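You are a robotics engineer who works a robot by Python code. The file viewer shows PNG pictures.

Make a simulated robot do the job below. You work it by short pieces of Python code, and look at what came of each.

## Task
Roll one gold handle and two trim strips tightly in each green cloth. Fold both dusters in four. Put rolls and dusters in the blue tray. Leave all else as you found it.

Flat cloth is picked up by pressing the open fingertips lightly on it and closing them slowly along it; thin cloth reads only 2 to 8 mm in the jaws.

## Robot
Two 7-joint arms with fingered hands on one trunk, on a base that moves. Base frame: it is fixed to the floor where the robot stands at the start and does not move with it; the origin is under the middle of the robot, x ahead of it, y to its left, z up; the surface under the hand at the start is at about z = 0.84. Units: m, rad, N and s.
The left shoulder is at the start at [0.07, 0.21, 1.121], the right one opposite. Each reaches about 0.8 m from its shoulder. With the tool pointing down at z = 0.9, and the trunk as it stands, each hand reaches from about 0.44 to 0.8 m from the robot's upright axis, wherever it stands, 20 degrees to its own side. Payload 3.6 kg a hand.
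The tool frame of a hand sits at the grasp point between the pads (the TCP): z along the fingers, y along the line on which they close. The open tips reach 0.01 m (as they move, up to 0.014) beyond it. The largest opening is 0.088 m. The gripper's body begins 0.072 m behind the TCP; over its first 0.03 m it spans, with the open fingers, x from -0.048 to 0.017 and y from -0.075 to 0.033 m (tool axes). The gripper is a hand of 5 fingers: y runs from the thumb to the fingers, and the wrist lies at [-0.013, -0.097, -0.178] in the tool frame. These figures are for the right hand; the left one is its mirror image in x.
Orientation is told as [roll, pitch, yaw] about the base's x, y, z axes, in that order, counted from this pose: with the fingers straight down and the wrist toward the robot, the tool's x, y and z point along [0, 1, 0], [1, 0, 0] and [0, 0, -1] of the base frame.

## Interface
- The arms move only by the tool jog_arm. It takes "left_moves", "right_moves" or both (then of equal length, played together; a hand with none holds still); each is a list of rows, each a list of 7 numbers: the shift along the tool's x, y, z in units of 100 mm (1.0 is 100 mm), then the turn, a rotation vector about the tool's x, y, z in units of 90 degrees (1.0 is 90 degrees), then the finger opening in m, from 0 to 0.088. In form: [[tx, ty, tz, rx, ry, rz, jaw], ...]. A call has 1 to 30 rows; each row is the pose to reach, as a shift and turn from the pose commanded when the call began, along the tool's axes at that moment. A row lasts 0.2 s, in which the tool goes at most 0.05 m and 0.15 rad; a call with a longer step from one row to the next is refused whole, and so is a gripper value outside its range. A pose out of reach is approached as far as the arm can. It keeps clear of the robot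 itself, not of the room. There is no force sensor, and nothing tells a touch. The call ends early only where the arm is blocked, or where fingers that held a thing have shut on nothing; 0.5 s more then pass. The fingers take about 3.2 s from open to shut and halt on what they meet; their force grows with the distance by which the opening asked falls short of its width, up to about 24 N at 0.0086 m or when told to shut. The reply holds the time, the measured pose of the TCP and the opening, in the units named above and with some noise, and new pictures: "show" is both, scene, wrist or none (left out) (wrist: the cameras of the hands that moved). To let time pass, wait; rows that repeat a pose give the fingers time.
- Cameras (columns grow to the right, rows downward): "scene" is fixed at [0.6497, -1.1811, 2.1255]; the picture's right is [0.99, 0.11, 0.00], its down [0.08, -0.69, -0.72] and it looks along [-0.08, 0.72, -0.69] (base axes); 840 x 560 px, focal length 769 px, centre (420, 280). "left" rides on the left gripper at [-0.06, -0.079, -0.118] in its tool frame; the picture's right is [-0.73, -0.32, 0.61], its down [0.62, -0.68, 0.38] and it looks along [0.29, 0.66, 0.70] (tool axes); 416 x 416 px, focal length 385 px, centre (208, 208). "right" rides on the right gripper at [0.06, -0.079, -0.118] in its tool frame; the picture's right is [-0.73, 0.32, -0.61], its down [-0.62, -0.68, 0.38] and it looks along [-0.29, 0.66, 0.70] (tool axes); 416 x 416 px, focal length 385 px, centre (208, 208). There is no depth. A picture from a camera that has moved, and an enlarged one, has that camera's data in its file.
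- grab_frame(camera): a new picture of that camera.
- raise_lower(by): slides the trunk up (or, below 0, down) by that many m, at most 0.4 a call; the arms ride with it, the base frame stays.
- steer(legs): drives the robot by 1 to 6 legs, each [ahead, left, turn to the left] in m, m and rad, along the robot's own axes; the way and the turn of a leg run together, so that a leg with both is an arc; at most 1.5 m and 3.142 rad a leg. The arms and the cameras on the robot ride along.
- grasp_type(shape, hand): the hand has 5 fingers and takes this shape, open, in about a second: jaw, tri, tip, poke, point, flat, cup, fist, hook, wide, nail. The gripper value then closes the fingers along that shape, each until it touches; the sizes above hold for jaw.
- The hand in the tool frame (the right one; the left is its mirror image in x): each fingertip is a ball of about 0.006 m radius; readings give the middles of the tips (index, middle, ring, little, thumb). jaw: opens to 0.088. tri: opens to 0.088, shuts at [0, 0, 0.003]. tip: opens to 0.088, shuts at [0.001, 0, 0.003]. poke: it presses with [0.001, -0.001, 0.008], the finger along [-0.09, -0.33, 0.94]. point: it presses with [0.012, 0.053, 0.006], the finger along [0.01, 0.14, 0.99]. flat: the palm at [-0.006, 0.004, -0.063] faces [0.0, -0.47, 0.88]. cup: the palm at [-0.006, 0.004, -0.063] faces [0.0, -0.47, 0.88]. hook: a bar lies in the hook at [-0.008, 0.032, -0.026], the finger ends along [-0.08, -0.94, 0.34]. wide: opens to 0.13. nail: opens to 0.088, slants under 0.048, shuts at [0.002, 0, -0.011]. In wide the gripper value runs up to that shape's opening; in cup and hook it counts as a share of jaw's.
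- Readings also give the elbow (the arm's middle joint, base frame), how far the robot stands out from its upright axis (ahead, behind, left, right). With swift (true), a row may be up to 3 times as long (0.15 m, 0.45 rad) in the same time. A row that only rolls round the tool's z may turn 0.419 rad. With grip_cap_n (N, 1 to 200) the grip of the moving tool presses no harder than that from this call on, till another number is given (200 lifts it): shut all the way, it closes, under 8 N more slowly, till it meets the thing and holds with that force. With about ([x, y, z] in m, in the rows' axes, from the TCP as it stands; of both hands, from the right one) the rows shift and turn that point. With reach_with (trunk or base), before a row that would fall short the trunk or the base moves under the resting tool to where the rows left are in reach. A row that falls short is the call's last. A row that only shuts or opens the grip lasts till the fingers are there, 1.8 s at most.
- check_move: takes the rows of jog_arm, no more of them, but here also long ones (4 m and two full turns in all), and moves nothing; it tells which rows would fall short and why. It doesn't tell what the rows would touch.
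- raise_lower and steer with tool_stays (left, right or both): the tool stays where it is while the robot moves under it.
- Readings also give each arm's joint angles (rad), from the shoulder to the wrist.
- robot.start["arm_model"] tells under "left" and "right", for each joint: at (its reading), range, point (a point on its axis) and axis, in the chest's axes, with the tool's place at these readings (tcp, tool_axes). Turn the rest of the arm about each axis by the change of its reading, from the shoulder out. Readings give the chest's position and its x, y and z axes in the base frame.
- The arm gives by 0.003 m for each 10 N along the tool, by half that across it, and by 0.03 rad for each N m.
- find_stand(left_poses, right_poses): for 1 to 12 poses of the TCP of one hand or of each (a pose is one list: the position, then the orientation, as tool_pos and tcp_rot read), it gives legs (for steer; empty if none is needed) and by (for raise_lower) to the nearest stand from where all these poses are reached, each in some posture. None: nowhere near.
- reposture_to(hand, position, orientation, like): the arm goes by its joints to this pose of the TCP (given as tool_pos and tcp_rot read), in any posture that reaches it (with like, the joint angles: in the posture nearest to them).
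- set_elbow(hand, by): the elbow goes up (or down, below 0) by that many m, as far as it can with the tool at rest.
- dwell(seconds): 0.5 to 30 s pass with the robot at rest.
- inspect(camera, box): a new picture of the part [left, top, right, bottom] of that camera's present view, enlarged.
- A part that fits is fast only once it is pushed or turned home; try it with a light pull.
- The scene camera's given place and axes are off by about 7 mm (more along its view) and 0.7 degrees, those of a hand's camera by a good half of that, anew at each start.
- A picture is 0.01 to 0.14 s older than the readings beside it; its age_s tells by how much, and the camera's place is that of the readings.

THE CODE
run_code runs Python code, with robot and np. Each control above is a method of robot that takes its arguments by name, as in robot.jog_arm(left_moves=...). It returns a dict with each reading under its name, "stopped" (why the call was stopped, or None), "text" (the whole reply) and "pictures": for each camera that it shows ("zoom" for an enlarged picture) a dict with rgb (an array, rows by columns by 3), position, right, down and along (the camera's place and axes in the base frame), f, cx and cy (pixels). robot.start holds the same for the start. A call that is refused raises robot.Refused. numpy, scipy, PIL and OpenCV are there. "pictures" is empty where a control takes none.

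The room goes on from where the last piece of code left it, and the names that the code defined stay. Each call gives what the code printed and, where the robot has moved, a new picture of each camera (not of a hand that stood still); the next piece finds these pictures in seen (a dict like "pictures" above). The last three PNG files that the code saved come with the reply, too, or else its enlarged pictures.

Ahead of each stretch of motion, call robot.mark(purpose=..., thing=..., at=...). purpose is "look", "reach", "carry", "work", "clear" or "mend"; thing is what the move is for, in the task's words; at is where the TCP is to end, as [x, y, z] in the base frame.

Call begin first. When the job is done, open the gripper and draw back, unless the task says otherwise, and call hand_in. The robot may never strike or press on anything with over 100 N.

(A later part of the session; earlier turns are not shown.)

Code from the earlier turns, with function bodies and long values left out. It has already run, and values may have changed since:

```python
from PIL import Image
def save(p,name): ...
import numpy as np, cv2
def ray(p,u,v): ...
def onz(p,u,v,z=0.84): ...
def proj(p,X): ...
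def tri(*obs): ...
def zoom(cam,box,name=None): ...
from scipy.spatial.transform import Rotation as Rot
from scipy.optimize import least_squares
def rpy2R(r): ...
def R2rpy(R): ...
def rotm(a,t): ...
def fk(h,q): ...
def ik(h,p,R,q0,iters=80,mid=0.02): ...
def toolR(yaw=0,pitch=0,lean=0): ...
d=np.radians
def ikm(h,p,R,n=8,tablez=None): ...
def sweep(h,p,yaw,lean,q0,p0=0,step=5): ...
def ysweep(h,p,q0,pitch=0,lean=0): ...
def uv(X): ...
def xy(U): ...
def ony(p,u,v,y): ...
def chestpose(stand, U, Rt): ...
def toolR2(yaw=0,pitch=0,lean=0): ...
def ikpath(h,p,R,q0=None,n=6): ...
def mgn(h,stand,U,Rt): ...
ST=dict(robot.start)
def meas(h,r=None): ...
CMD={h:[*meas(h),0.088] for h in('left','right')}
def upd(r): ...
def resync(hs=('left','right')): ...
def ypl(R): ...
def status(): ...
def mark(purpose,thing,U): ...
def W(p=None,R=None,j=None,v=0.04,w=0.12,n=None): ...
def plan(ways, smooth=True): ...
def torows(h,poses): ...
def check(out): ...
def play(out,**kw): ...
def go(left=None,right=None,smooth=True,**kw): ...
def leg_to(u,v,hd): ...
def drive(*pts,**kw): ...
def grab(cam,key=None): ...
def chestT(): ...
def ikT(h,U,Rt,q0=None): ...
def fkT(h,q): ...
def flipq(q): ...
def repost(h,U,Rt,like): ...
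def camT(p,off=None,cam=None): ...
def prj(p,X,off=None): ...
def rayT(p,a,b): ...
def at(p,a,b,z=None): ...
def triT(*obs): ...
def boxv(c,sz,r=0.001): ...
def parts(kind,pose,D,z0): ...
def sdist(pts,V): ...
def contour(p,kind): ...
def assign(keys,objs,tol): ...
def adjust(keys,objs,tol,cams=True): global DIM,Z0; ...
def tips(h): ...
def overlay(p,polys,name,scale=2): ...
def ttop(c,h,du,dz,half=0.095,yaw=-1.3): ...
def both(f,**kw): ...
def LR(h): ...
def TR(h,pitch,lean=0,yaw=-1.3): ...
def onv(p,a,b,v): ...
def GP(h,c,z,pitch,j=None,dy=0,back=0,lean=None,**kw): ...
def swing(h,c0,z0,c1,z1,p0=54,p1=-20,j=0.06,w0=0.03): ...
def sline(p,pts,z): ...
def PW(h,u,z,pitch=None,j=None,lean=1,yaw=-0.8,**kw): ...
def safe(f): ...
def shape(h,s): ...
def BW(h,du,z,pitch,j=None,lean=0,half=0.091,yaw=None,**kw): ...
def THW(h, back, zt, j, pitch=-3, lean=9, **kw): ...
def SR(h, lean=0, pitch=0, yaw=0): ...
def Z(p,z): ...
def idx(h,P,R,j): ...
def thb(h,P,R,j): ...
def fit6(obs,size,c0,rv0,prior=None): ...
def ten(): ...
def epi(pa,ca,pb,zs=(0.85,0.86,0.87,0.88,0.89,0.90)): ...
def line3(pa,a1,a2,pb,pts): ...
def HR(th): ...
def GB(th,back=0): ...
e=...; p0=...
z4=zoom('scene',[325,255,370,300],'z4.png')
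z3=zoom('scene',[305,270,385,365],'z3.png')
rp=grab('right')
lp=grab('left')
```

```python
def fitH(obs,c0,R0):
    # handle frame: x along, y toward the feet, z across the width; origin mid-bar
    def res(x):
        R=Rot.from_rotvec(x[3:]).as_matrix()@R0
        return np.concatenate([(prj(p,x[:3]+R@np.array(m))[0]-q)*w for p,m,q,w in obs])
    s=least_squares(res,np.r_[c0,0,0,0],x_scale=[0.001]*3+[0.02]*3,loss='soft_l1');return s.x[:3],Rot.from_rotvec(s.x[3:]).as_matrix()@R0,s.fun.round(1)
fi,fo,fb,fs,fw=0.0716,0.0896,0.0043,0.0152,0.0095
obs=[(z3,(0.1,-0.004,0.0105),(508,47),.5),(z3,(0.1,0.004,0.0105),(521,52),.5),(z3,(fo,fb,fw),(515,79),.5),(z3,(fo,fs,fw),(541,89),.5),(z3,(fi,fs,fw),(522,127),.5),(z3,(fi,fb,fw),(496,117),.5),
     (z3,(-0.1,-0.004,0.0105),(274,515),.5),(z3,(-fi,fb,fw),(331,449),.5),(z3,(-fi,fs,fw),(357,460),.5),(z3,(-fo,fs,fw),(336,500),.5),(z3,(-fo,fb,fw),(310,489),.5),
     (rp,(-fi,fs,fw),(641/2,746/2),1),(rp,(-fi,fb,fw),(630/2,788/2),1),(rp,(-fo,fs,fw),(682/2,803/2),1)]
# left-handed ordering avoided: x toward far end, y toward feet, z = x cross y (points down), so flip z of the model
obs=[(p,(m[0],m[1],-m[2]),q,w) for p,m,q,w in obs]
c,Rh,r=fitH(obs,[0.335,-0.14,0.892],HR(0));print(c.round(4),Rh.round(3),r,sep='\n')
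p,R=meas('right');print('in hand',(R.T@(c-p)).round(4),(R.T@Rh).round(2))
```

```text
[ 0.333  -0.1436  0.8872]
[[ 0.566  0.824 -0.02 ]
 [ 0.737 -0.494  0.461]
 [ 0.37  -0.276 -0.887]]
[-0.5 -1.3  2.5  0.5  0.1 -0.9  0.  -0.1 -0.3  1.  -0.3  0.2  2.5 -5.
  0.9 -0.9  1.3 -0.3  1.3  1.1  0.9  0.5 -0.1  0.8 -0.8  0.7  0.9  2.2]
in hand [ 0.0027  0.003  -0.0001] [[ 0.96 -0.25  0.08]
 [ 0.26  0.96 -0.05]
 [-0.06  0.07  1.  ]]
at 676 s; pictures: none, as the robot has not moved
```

```python
Rin=R.T@Rh;cin=R.T@(c-p)
def Htar(roll,yaw=-2):
    x=rotm([0,0,1],d(yaw))@[0,1,0];y=rotm([0,0,1],d(yaw))@[np.cos(d(roll)),0,np.sin(d(roll))];return np.c_[x,y,np.cross(x,y)]
Rt=Htar(35)@Rin.T;ct=np.array([0.421-0.0027,-0.424,0.8415+0.0115+0.005]);pt=ct-Rt@cin;print(pt,ypl(Rt))
mark('carry','gold handle',pt)
Rm=Htar(10,-15)@Rin.T
o=plan({'right':[W([0.335,-0.20,0.905],Rm,v=0.02),W([0.39,-0.37,0.90],Rt,v=0.03),W(pt+[-0.003,0,0.012],None,v=0.025)],
        'left':[W([0.315,-0.05,1.07],TR('left',-10,25,-5)),W([0.32,0.0,1.10],TR('left',-10,15,0)),W()]})
t=check(o);print(t[:200])
if 'every row' in t: safe(lambda:play(o));status()
z4=zoom('scene',[365,365,465,480],'z.png');z4['cam']='scene'
```

```text
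[ 0.4164 -0.4273  0.8567] [ 16.7 -36.3 -15. ]
every row is in reach
left fingertips at the last pose, as now bent (base frame): [[0.333, 0.104, 1.101], [0.294, 0.105, 1.096], [0.311, 0.127, 1.097], [0.323, 0.146, 1.106], [0.32, 0.104, 1.112]]
rig
t 680.7 stopped None stand [-0.188 -0.104] -1.1 chest z 1.1249
  left [ 0.3195 -0.001   1.0998] [ -0.1 -10.2 -15. ] w 0.0115 err mm [-0.5 -1.  -0.2] 0.2 q [ 2.49  0.8  -2.2   2.15  1.31 -0.87  1.56] elb [0.04 0.3  1.3 ]
  right [ 0.4126 -0.4272  0.8703] [ 16.8 -36.1 -15.1] w 0.0043 err mm [-0.8  0.1  1.6] 0.2 q [ 1.56  1.14 -2.12  1.83 -0.44 -0.64  1.89] elb [ 0.02 -0.59  1.11]
at 681 s; pictures: scene, right, left, z.png
```

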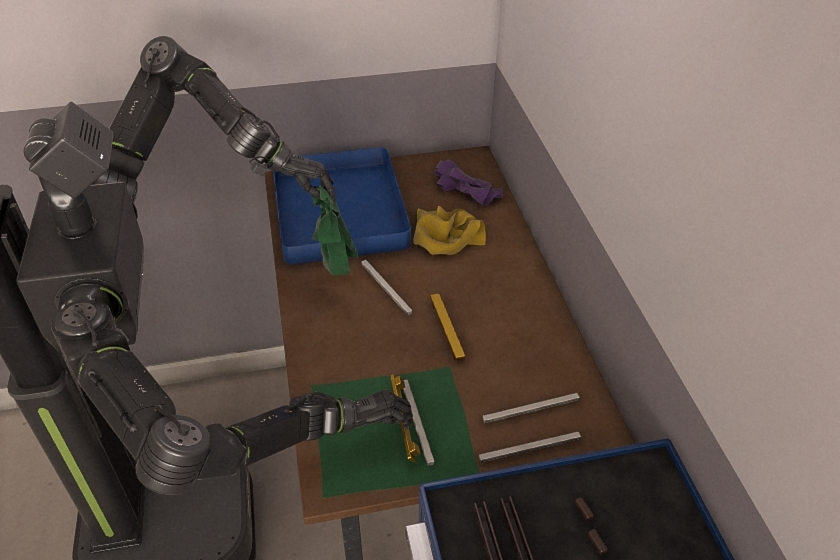

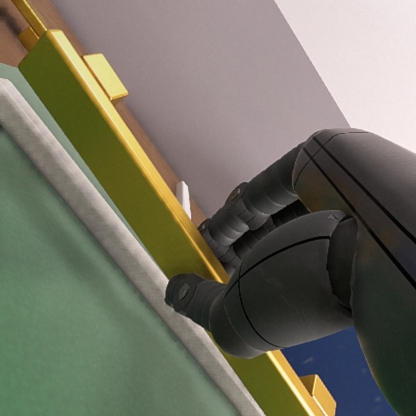

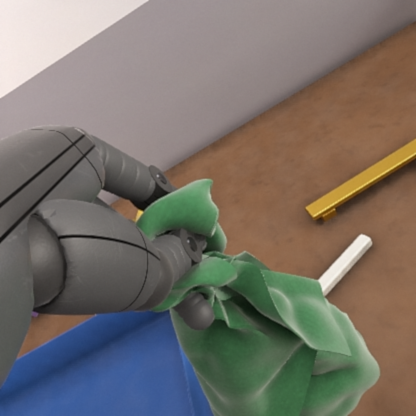

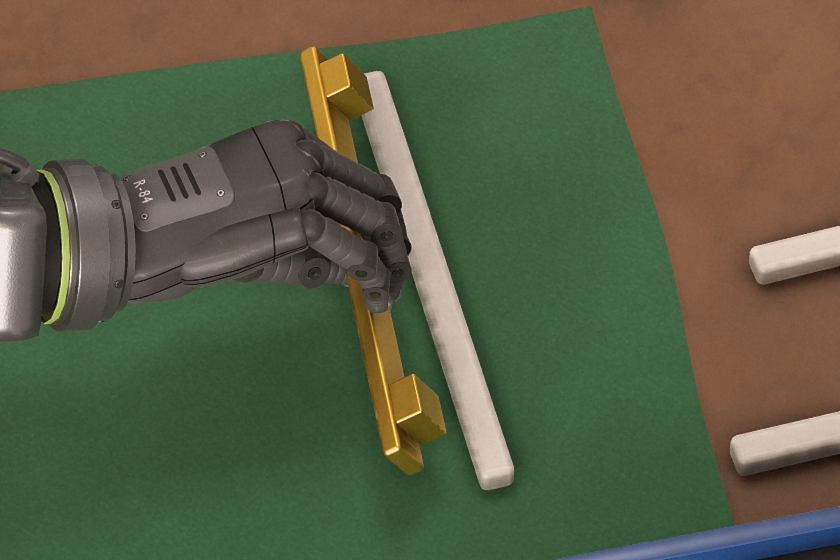

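```python
p1=pt+[0,0,-0.001]
safe(lambda:go(right=[W(p1,None,v=0.005),W(p1+[-0.002,0,0.002],None,0.016,n=3),W(p1+[-0.028,0,0.003],None,0.02,n=4),W(p1+[-0.06,0.01,0.04],None,0.03)],smooth=False,grip_cap_n=14))
mark('reach','trim strip',[0.45,-0.03,0.85])
z4=zoom('scene',[365,365,465,480],'z.png');z4['cam']='scene'
zs=zoom('scene',[350,250,430,325],'zs.png');zs['cam']='scene'
status()
```

```text
t 685.2 stopped None stand [-0.188 -0.104] -1.1 chest z 1.1271
  left [ 0.3198 -0.001   1.0997] [ -0.1 -10.2 -15. ] w 0.0115 err mm [-0.2 -1.  -0.3] 0.2 q [ 2.48  0.8  -2.21  2.15  1.3  -0.87  1.57] elb [0.04 0.3  1.3 ]
  right [ 0.3552 -0.4168  0.8969] [ 16.8 -36.1 -15.1] w 0.0295 err mm [-1.2  0.4  1.2] 0.2 q [ 1.6   1.31 -2.12  2.09 -0.37 -0.72  1.72] elb [-0.03 -0.61  1.12]
at 686 s; pictures: scene, right, z.png, zs.png
```

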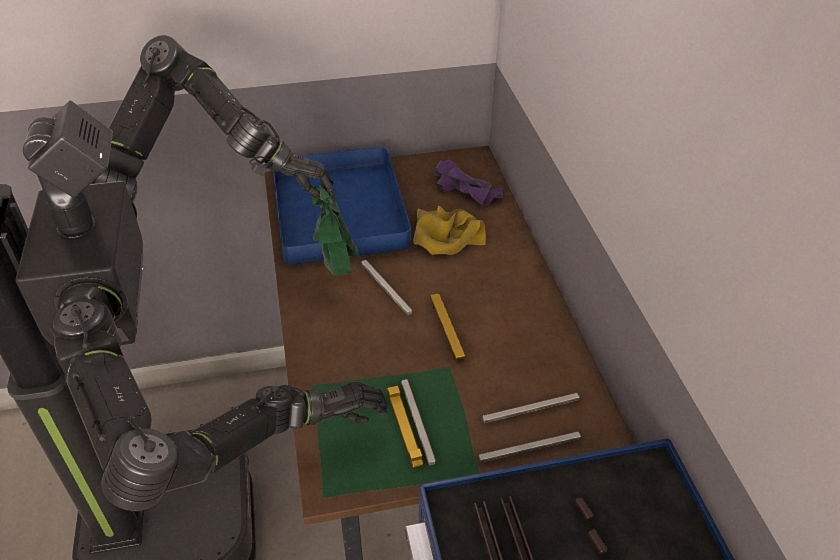

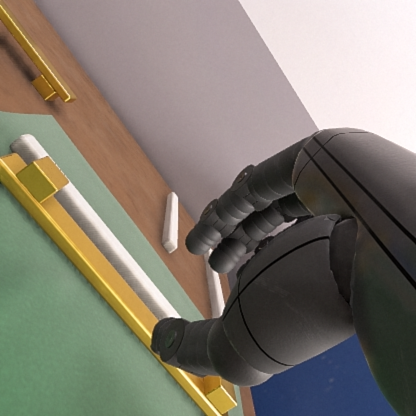

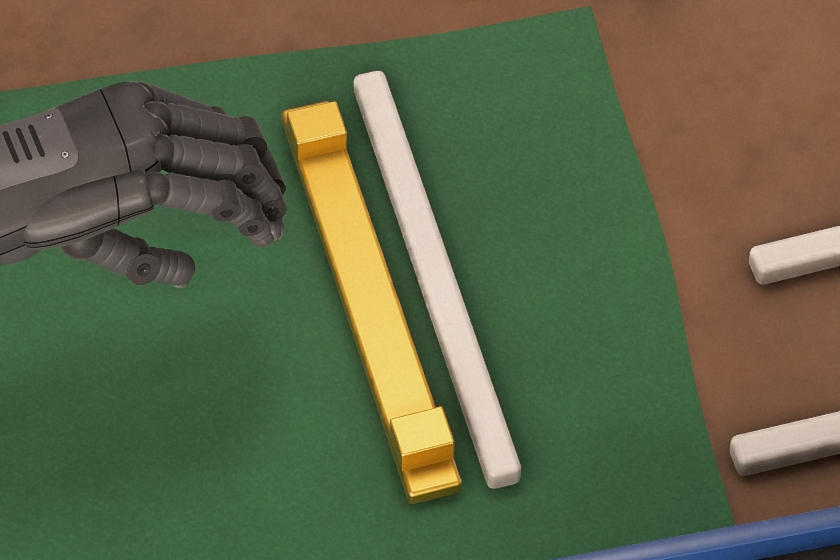

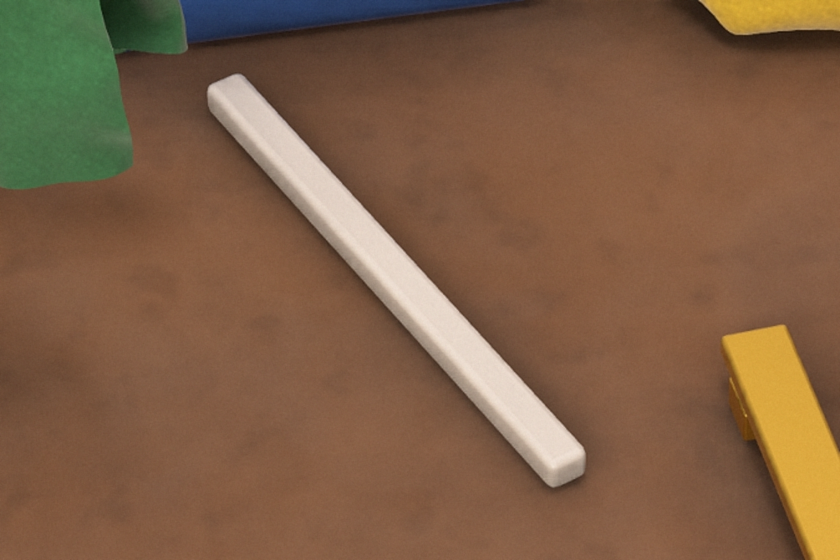

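```python
a=at(zs,226,83,0.8494);b=at(zs,567,452,0.8494);cS=(a+b)/2;yawS=np.degrees(np.arctan2(b[0]-a[0],a[1]-b[1]));print(a,b,cS,yawS,np.linalg.norm(a-b))
h1=at(z4,316,121,0.8613);h2=at(z4,421,432,0.8613);s1=at(z4,369,76,0.8519);s2=at(z4,503,472,0.8519);print('handle',h1,h2,'strip',s1,s2)
RR=TR('right',0,0,yawS);P=Z(cS,0.849)+RR[:,0]*0.006
mark('reach','trim strip',P)
o=plan({'right':[W([0.40,-0.22,0.93],TR('right',-12,5,20),0.034),W(P+[-0.003,-0.01,0.045],RR,0.034),W(P+[0,0,0.016],None,v=0.015)],
        'left':[W([0.31,0.12,1.14],TR('left',-15,15,0)),W([0.31,0.16,1.15]),W()]})
t=check(o);print(t[:200])
if 'every row' in t: safe(lambda:play(o));status()
rp=grab('right');overlay(rp,[(boxv([0,0,0],[0.0143,0.2104,0.0104])@rotm([0,0,1],d(yawS)).T+Z(cS,0.8442),(255,0,0))],'r.png')
```

```text
[0.4166 0.0721 0.8494] [ 0.4918 -0.1182  0.8494] [ 0.4542 -0.0231  0.8494] 21.579117590873484 0.20453967875482443
handle [ 0.4091 -0.346   0.8613] [ 0.4198 -0.5077  0.8613] strip [ 0.4377 -0.3196  0.8519] [ 0.449  -0.5268  0.8519]
every row is in reach
left fingertips at the last pose, as now bent (base frame): [[0.272, 0.252, 1.153], [0.233, 0.254, 1.146], [0.251, 0.275, 1.148], [0.262, 0.295, 1.159], [0.258, 0.252, 1.163]]
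ri
t 690.0 stopped None stand [-0.188 -0.104] -1.1 chest z 1.1243
  left [0.3088 0.1593 1.1501] [  0.3 -15.1 -15.1] w 0.0115 err mm [-1.2 -0.7  0.1] 0.3 q [ 2.58  1.32 -2.12  2.1   1.49 -1.03  0.93] elb [-0.05  0.39  1.2 ]
  right [ 0.4513 -0.0171  0.8656] [21.3 -0.1  0.1] w 0.0335 err mm [-0.7  0.4  0.6] 0.3 q [ 1.58 -0.04 -1.91  0.98  1.28 -0.8   0.86] elb [ 0.18 -0.28  1.12]
at 690 s; pictures: scene, right, left, r.png
```

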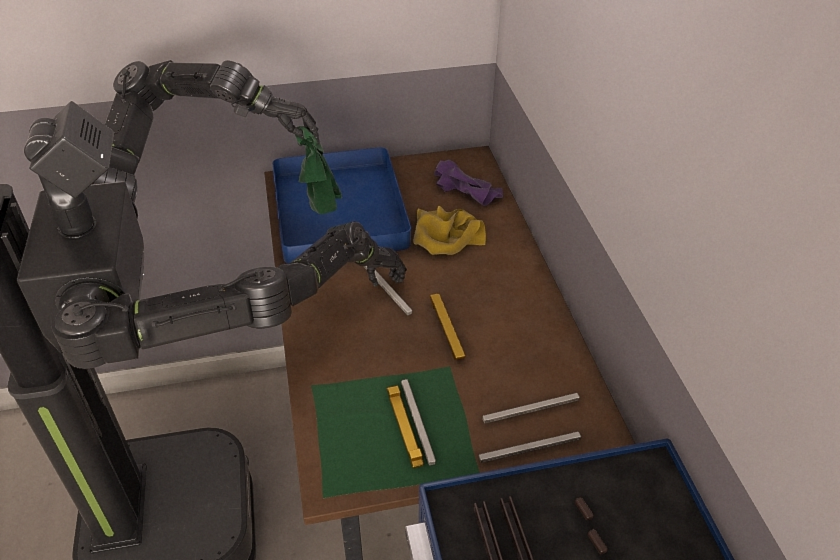

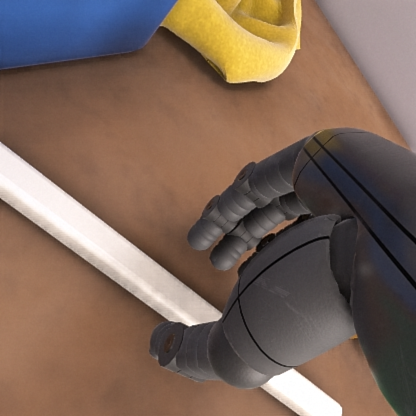

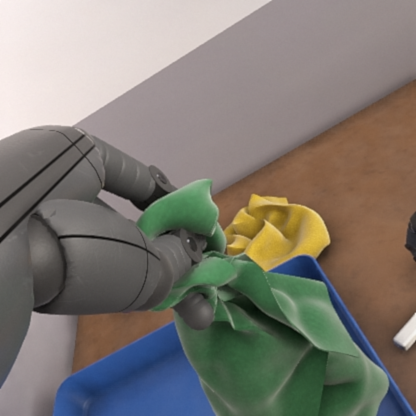

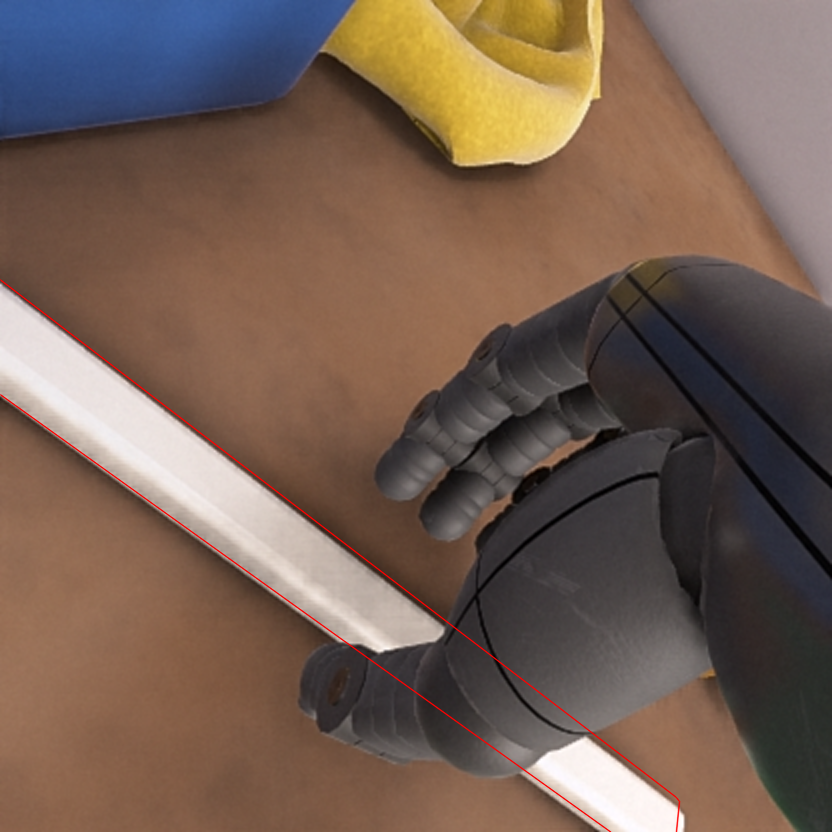

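```python
safe(lambda:go(right=[W(P+[0.0005,0,-0.0005],None,v=0.008),W(j=0.0,n=1),W(n=1)],smooth=False,grip_cap_n=14));print(ST['right_grip_width'],ST['right_fingertips'])
R2=TR('right',0,0,3.6);P2=np.array([0.3803,-0.4245,0.8508])+R2[:,0]*0.006
if 0.009<ST['right_grip_width']<0.017:
    mark('carry','trim strip',P2)
    o=plan({'right':[W(P+[0,-0.005,0.02],None,v=0.01),W([0.42,-0.14,0.895],TR('right',0,0,12),v=0.03),W(P2+[0,0.05,0.04],R2,v=0.04),W(P2+[0,0,0.008],None,v=0.015)]})
    t=check(o);print(t[:100])
    if 'every row' in t: safe(lambda:play(o));status()
z4=zoom('scene',[355,365,455,480],'z.png');z4['cam']='scene'
```

```text
0.0068 [[0.0047, 0.0088, 0.004], [-0.0093, 0.0073, 0.0029], [-0.0238, 0.0054, 0.0001], [-0.0358, 0.005, -0.0103], [0.0004, -0.0128, 0.0028]]
at 694 s; pictures: scene, right, z.png
```

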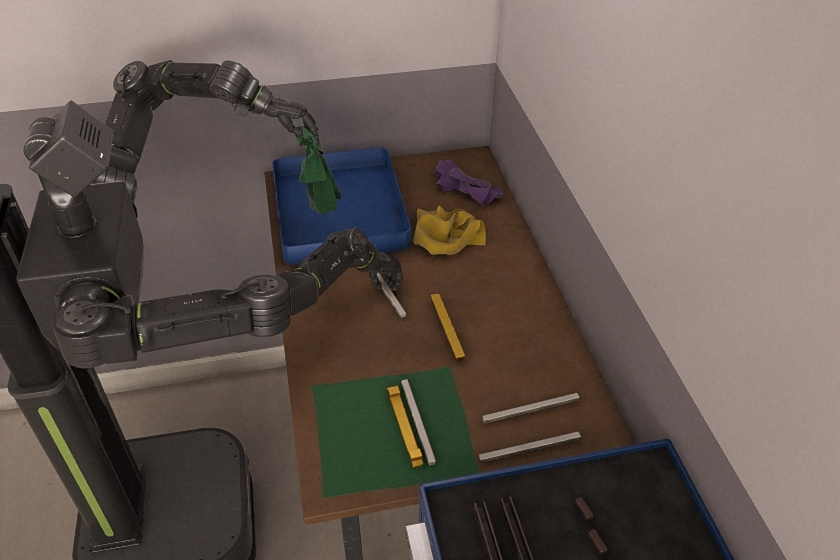

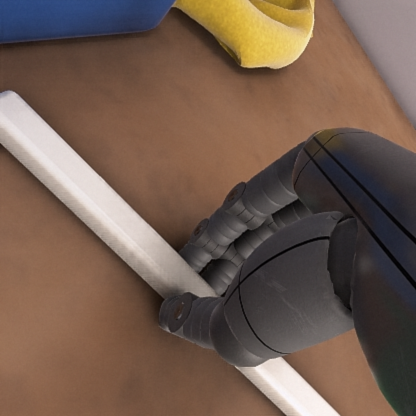

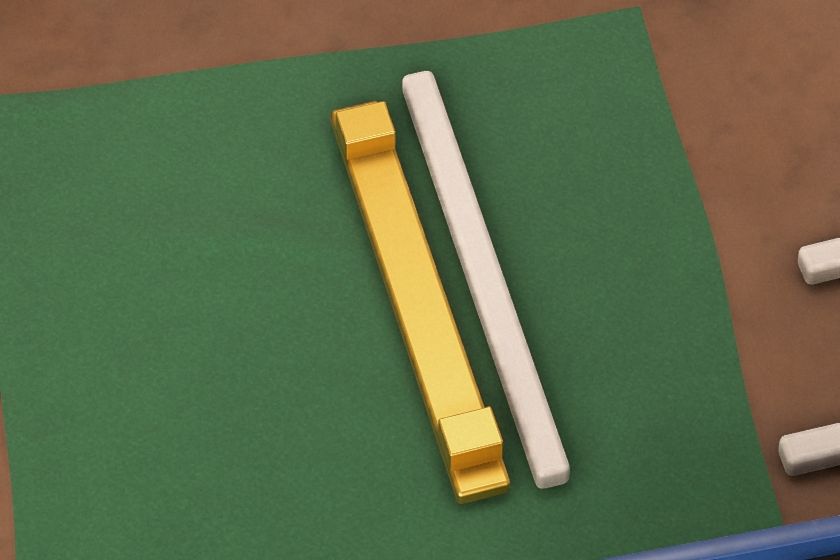

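```python
rp=grab('right');zs=zoom('scene',[370,280,425,325],'zs.png');zs['cam']='scene'
e1=at(rp,20,93,0.8494);e2=at(rp,337,412,0.8494);e3=at(rp,195,272,0.8494);yw=np.degrees(np.arctan2(e2[0]-e1[0],e1[1]-e2[1]));print(e1,e2,e3,yw)
p,R=meas('right');axS=(e1-e2)/np.linalg.norm(e1-e2);nS=np.cross(axS,[0,0,1])
cS=e1-axS*0.104-nS*0.0062;print('centre',cS,'rel',(cS-p).round(4))
dy=3.6-yw;Q=rotm([0,0,1],d(dy));R2=Q@CMD['right'][1];P2=Z(np.array([0.3803,-0.4245,0])-Q@(cS-p),0.8508);print(P2,ypl(R2))
mark('carry','trim strip',P2)
o=plan({'right':[W(P+[0,-0.005,0.02],None,v=0.01),W([0.42,-0.14,0.895],R2,v=0.03),W(P2+[0,0.05,0.04],R2,v=0.04),W(P2+[0,0,0.008],None,v=0.015)]})
t=check(o);print(t[:100])
if 'every row' in t: safe(lambda:play(o));status()
z4=zoom('scene',[355,365,455,480],'z.png');z4['cam']='scene'
```

```text
[0.434  0.0745 0.8494] [ 0.4769 -0.105   0.8494] [ 0.4543 -0.0149  0.8494] 13.447127702278705
centre [ 0.4521 -0.0281  0.8494] rel [ 0.0006 -0.0102 -0.0006]
[ 0.3815 -0.4143  0.8508] [11.7  0.   0. ]
every row is in reach
right fingertips at the last pose, as now bent (base frame): [[0.497, -0.263, 
t 698.9 stopped None stand [-0.188 -0.104] -1.1 chest z 1.1259
  left [0.3088 0.1582 1.1503] [  0.3 -15.1 -15. ] w 0.0118 err mm [-1.2 -1.8  0.3] 0.3 q [ 2.58  1.33 -2.11  2.1   1.48 -1.03  0.93] elb [-0.05  0.39  1.2 ]
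  right [ 0.3803 -0.4143  0.8603] [11.6  0.  -0.1] w 0.0065 err mm [-1.2  0.1  1.5] 0.2 q [ 1.57  1.09 -1.84  1.7   1.18 -0.72  0.59] elb [ 0.04 -0.58  1.12]
at 699 s; pictures: scene, right, zs.png, z.png
```

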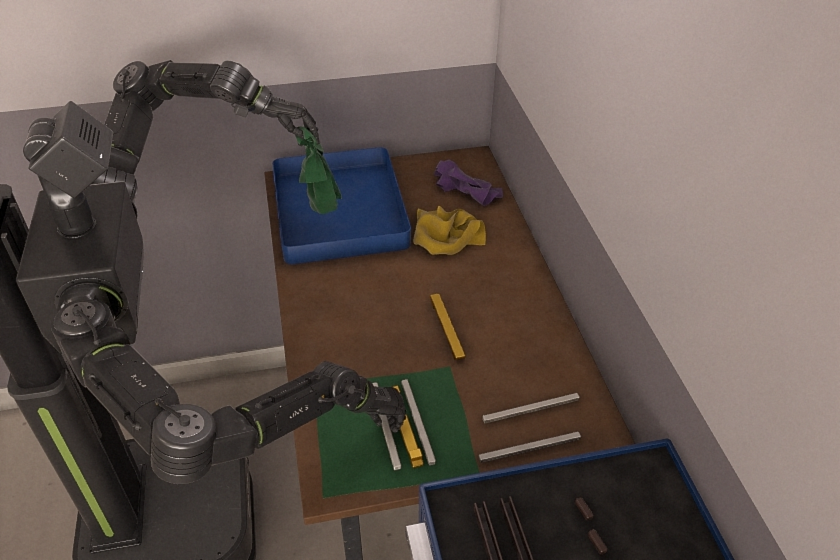

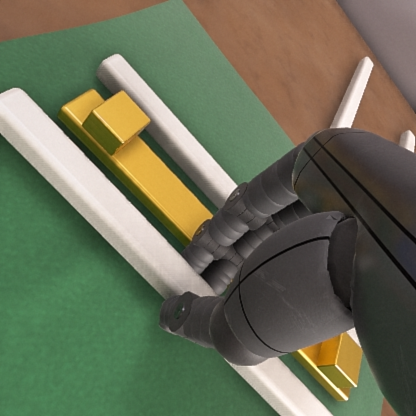

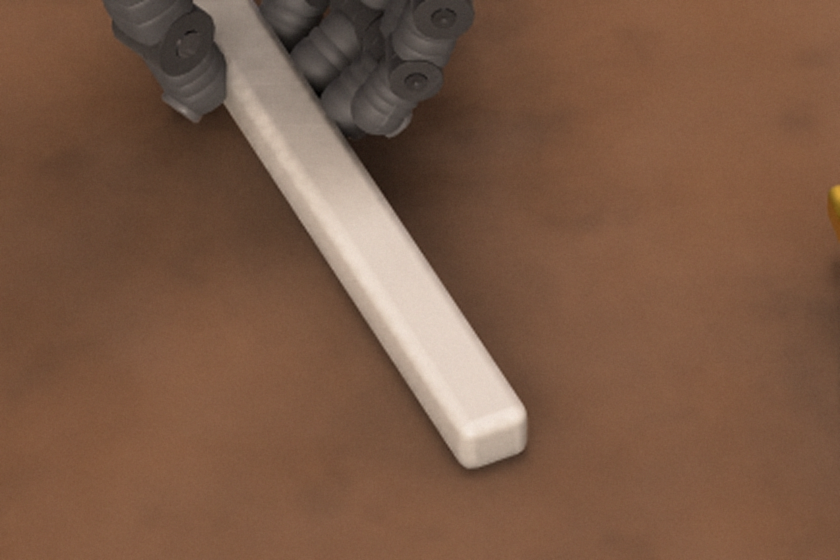

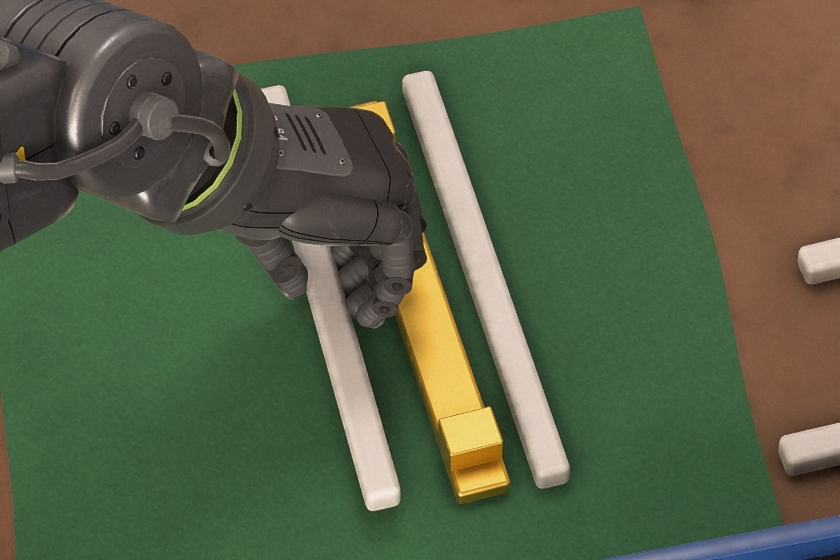

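```python
R3=TR('right',0,0,3.6);P3=np.array([0.4132,-0.4215,0.8505])
safe(lambda:go(right=[W(P2+[0,0,-0.001],None,v=0.005),W(j=0.019,n=1)],smooth=False))
mark('work','gold handle and trim strips',P3)
safe(lambda:go(right=[W(P2+[0,0,0.018],None,0.022,n=2),W(P3+[0,0,0.018],R3,0.087,n=11),W(n=1)]));status()
rp=grab('right');save(rp,'r.png');z4=zoom('scene',[355,365,455,480],'z.png');z4['cam']='scene';print(tips('right').round(4))
```

```text
t 703.8 stopped None stand [-0.188 -0.104] -1.1 chest z 1.1259
  left [0.3088 0.1582 1.1504] [  0.3 -15.1 -15. ] w 0.0118 err mm [-1.2 -1.8  0.4] 0.3 q [ 2.58  1.33 -2.11  2.11  1.48 -1.03  0.93] elb [-0.05  0.39  1.2 ]
  right [ 0.4115 -0.4213  0.8697] [ 3.5 -0.1 -0.2] w 0.0818 err mm [-1.7  0.2  1.2] 0.3 q [ 1.59  1.   -1.84  1.58  1.15 -0.78  0.72] elb [ 0.06 -0.56  1.12]
[[ 0.4599 -0.4128  0.8678]
 [ 0.4611 -0.4271  0.8671]
 [ 0.4622 -0.4423  0.8706]
 [ 0.4599 -0.4541  0.886 ]
 [ 0.3632 -0.424   0.8683]]
at 704 s; pictures: scene, right, r.png, z.png
```

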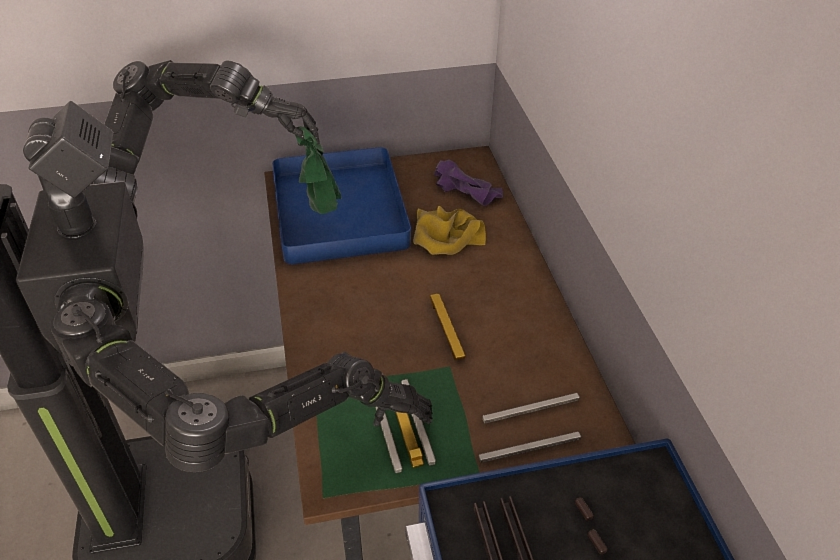

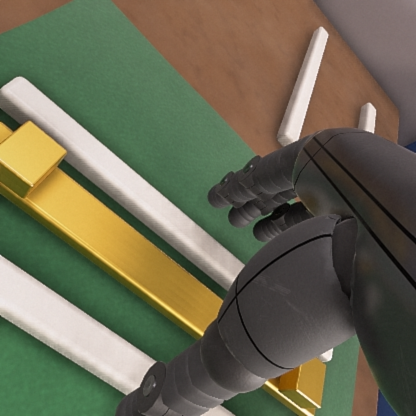

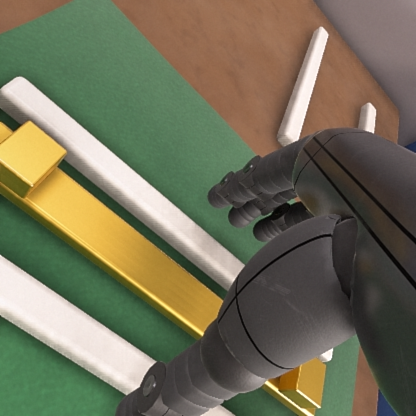

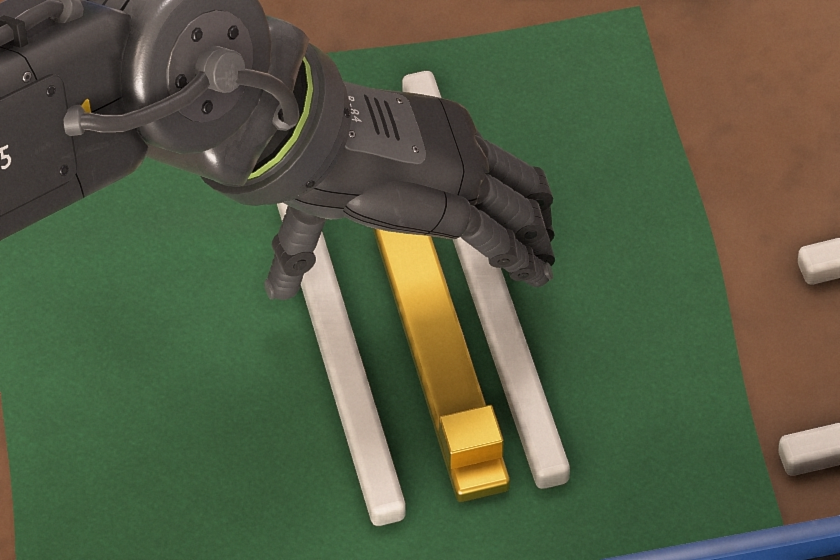

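```python
P3=np.array([0.4137,-0.4215,0.8497])
safe(lambda:go(right=[W(P3,None,v=0.007),W(P3+[0,0,0.0012],None,0.045,n=9),W(n=2)],smooth=False,grip_cap_n=12));status();print(tips('right').round(4))
z4=zoom('scene',[355,365,455,480],'z.png');z4['cam']='scene'
```

```text
t 708.8 stopped None stand [-0.188 -0.104] -1.1 chest z 1.1259
  left [0.3089 0.1583 1.1503] [  0.3 -15.1 -15. ] w 0.0118 err mm [-1.1 -1.7  0.3] 0.3 q [ 2.58  1.33 -2.11  2.11  1.48 -1.03  0.93] elb [-0.05  0.39  1.2 ]
  right [ 0.4125 -0.4211  0.8516] [ 3.6 -0.1 -0.2] w 0.0474 err mm [-1.2  0.4  0.7] 0.2 q [ 1.55  0.99 -1.84  1.56  1.12 -0.74  0.74] elb [ 0.06 -0.56  1.11]
[[ 0.4415 -0.4142  0.849 ]
 [ 0.4424 -0.4275  0.8483]
 [ 0.443  -0.4415  0.8517]
 [ 0.4443 -0.4555  0.8619]
 [ 0.3804 -0.4235  0.8478]]
at 709 s; pictures: scene, right, z.png
```

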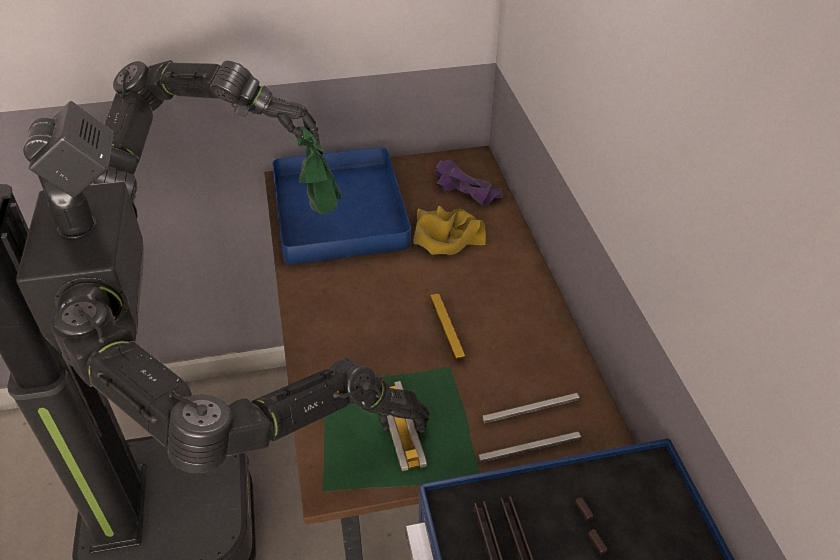

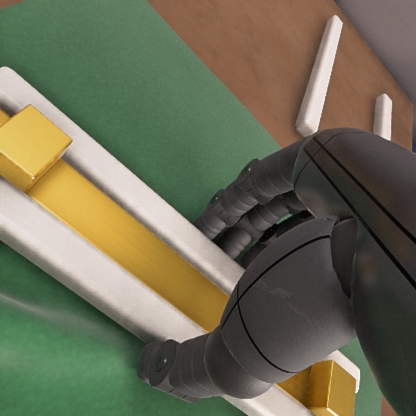

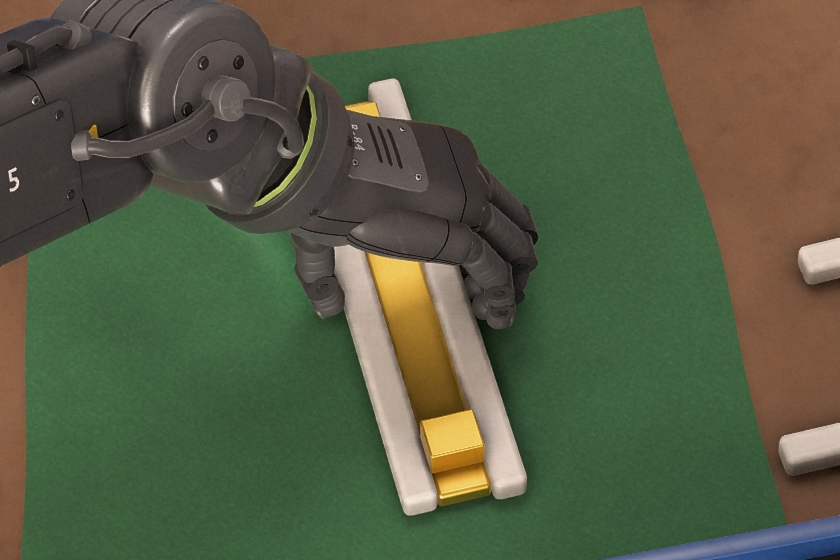

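```python
z5=zoom('scene',[300,355,490,505],'z.png');z5['cam']='scene'
print('front strip',at(z4,384,84,0.8519).round(4),at(z4,508,482,0.8519).round(4),'rear strip end',at(z4,419,500,0.8519).round(4))
```

```text
front strip [ 0.4225 -0.3208  0.8519] [ 0.431  -0.5275  0.8519] rear strip end [ 0.3949 -0.528   0.8519]
at 709 s; pictures: z.png
```

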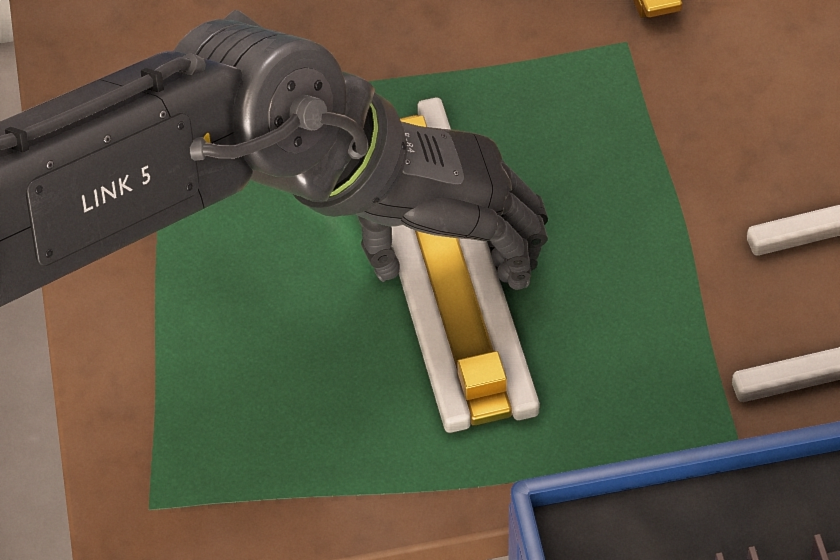

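```python
p0=CMD['right'][0].copy();R0_=CMD['right'][1].copy()
ok=safe(lambda:go(right=[W(p0+[0,0,0.0008],None,0.058,n=3),W(p0+[-0.001,0,0.0012],None,0.045,n=4),W(n=1),W(p0+[-0.001,0,0.007],None,None,n=2)],smooth=False,grip_cap_n=12))
status();z4=zoom('scene',[355,365,455,480],'z.png');z4['cam']='scene'
```

```text
t 712.1 stopped None stand [-0.188 -0.104] -1.1 chest z 1.1259
  left [0.3088 0.1583 1.1504] [  0.3 -15.2 -15. ] w 0.0118 err mm [-1.2 -1.7  0.4] 0.3 q [ 2.58  1.33 -2.11  2.11  1.48 -1.03  0.93] elb [-0.05  0.39  1.2 ]
  right [ 0.4117 -0.421   0.859 ] [ 3.6 -0.2 -0.2] w 0.0462 err mm [-1.   0.5  1.1] 0.2 q [ 1.56  1.   -1.83  1.57  1.13 -0.76  0.73] elb [ 0.06 -0.56  1.12]
at 712 s; pictures: scene, right, z.png
```

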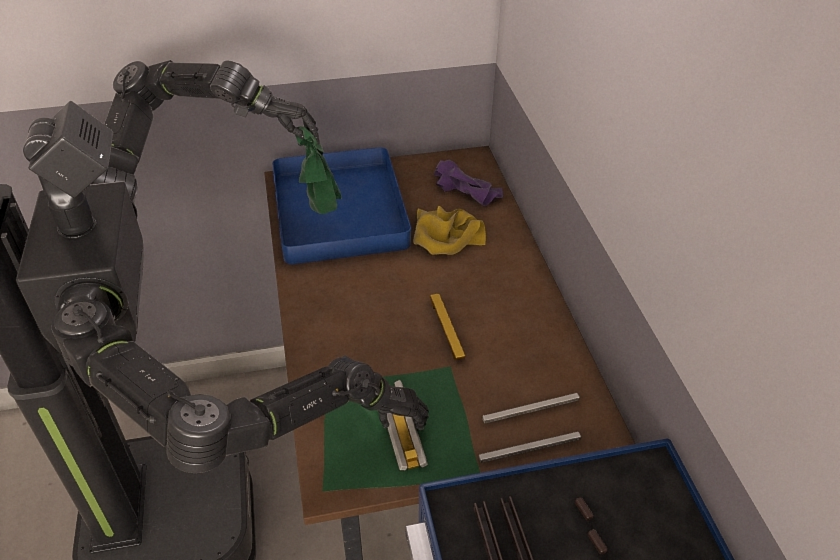

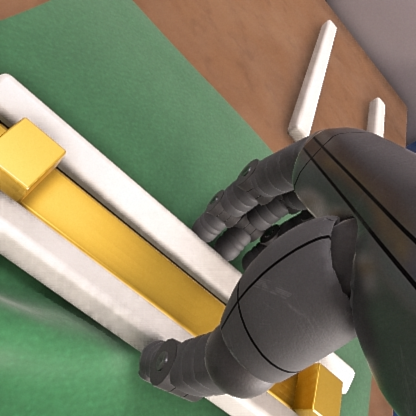

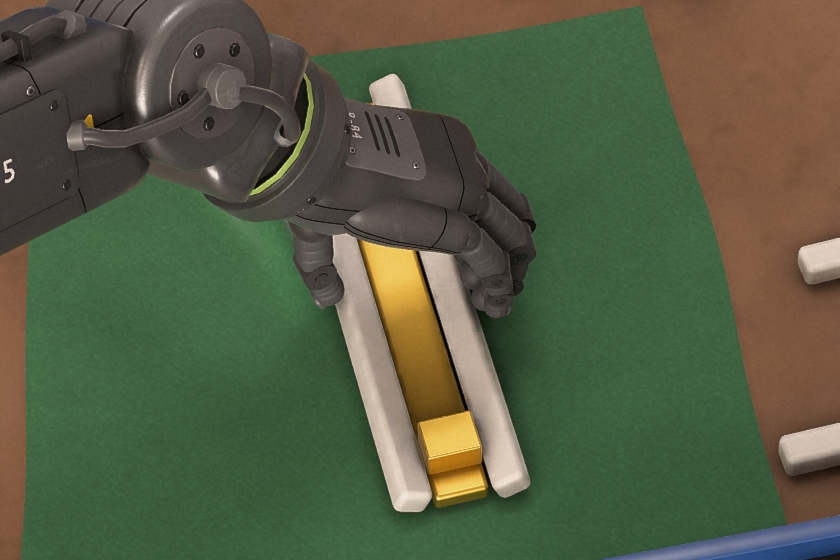

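```python
p1=p0+[0.016,0.0,0.005];R1=rotm([0,0,1],d(-4.6))@R0_
ok=safe(lambda:go(right=[W(p1,R1,n=5),W(p1+[0,0,-0.0048],None,None,n=2),W(None,None,0.062,n=3),W(p1+[0,0.005,0.04],None,0.062)],smooth=False,grip_cap_n=12))
mark('clear','gold handle and trim strips',[0.33,-0.20,0.98])
safe(lambda:go(right=[W([0.36,-0.27,0.96],TR('right',-10,10,20),0.05)]))
status();z5=zoom('scene',[300,355,490,505],'z.png');z5['cam']='scene'
z6=zoom('scene',[270,115,380,225],'z6.png');z6['cam']='scene'
```

```text
t 717.4 stopped None stand [-0.188 -0.104] -1.1 chest z 1.1246
  left [0.3089 0.1585 1.1502] [  0.3 -15.1 -15. ] w 0.0118 err mm [-1.1 -1.5  0.2] 0.3 q [ 2.57  1.33 -2.1   2.1   1.48 -1.03  0.93] elb [-0.05  0.39  1.2 ]
  right [ 0.3586 -0.2696  0.9609] [19.9 -9.9  9.8] w 0.0505 err mm [-1.4  0.4  0.9] 0.3 q [ 1.68  1.02 -1.73  1.96  1.16 -0.74  0.83] elb [ 0.05 -0.57  1.14]
at 717 s; pictures: scene, right, z.png, z6.png
```

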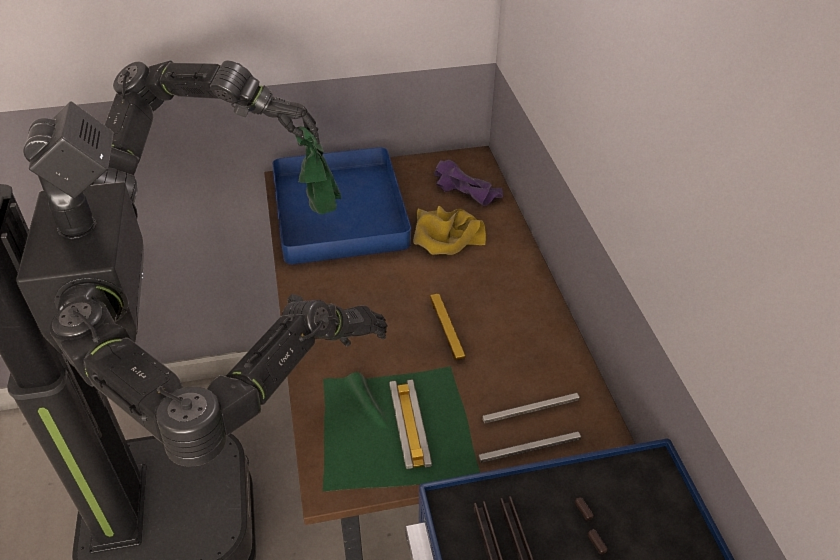

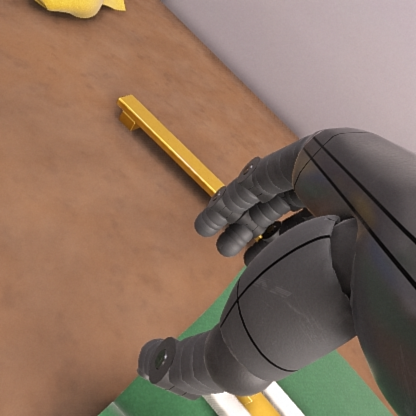

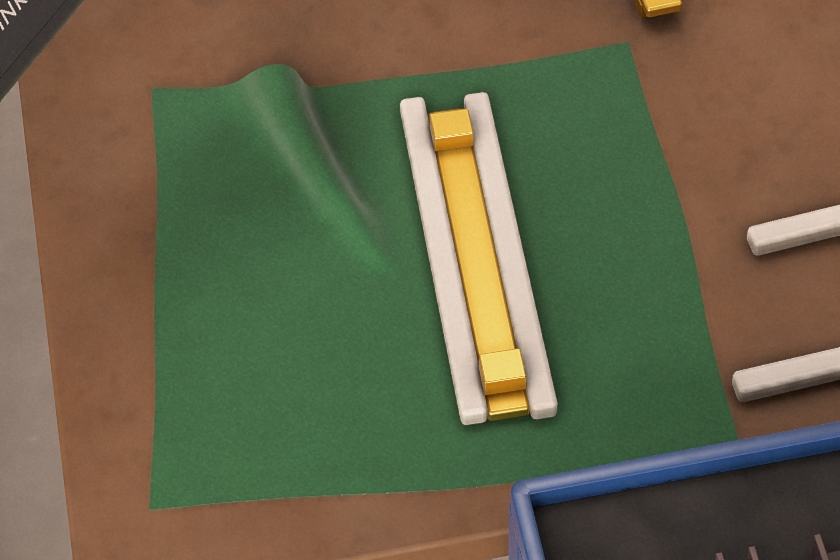

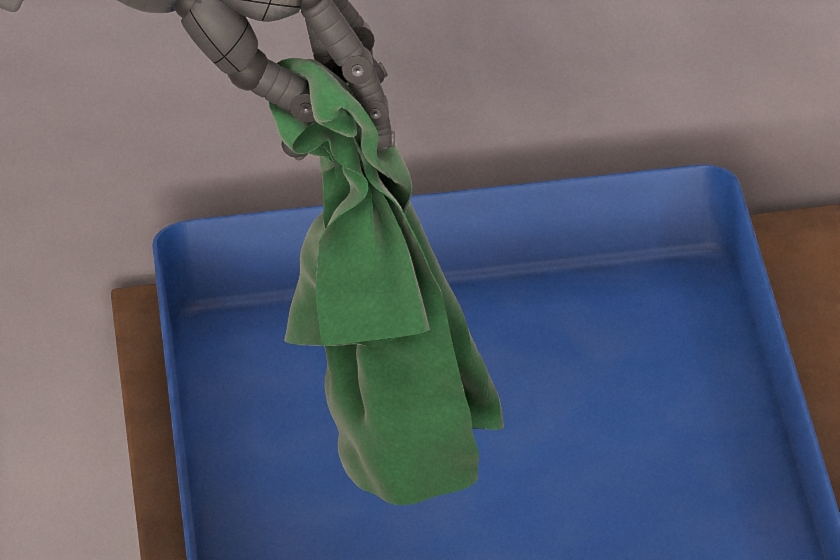

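```python
print('packA front strip',at(z5,477,99,0.8519).round(4),at(z5,543,406,0.8519).round(4),'rear',at(z5,413,103,0.8519).round(4),at(z5,473,413,0.8519).round(4))
print([onv(z6,429,331,v).round(3) for v in(0.10,0.12,0.14)])
mark('mend','green cloth',[0.385,-0.07,1.05])
o=plan({'left':[W([0.36,0.07,1.16],TR('left',-20,15,-40)),W([0.39,-0.01,1.16],TR('left',-25,15,-75))],'right':[W([0.37,-0.24,1.01],TR('right',-5,45,10),0.05),W([0.38,-0.16,1.05],TR('right',0,72,0),0.04)]})
t=check(o);print(t[:300])
if 'every row' in t:
    shape('right','tip');safe(lambda:play(o));status()
z6=zoom('scene',[300,160,430,310],'z6.png');z6['cam']='scene'
```

```text
packA front strip [ 0.4491 -0.3246  0.8519] [ 0.4403 -0.5291  0.8519] rear [ 0.413  -0.3196  0.8519] [ 0.4041 -0.5253  0.8519]
[array([0.347, 0.1  , 1.088]), array([0.348, 0.12 , 1.074]), array([0.35 , 0.14 , 1.059])]
every row is in reach
left fingertips at the last pose, as now bent (base frame): [[0.383, 0.086, 1.168], [0.376, 0.123, 1.155], [0.4, 0.112, 1.161], [0.421, 0.108, 1.175], [0.379, 0.101, 1.176]]
right fingertips at the last pose, as now bent (base frame): [[0.438, -0.016, 1.054], [0.439, -0.021, 1.
right tip 0.0877 [[0.0016, 0.0487, 0.0013], [-0.0084, -0.0032, -0.0373], [-0.0205, -0.005, -0.0437], [-0.0304, -0.0077, -0.0468], [-0.0001, -0.0502, 0.0006]]
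t 722.1 stopped None stand [-0.188 -0.104] -1.1 chest z 1.1252
  left [ 0.3903 -0.011   1.1595] [-75.1 -25.1 -14.9] w 0.0118 err mm [ 0.3 -1.  -0.5] 0.1 q [ 1.79  0.65 -1.45  1.09  2.56 -1.28 -0.79] elb [0.14 0.26 1.18]
  right [ 0.3792 -0.1597  1.0508] [-0.1 -0.1 71.8] w 0.0387 err mm [-0.8  0.3  0.8] 0.3 q [ 1.58  0.91 -1.68  1.86  1.39 -0.16  1.53] elb [ 0.08 -0.55  1.12]
at 722 s; pictures: scene, right, left, z6.png
```

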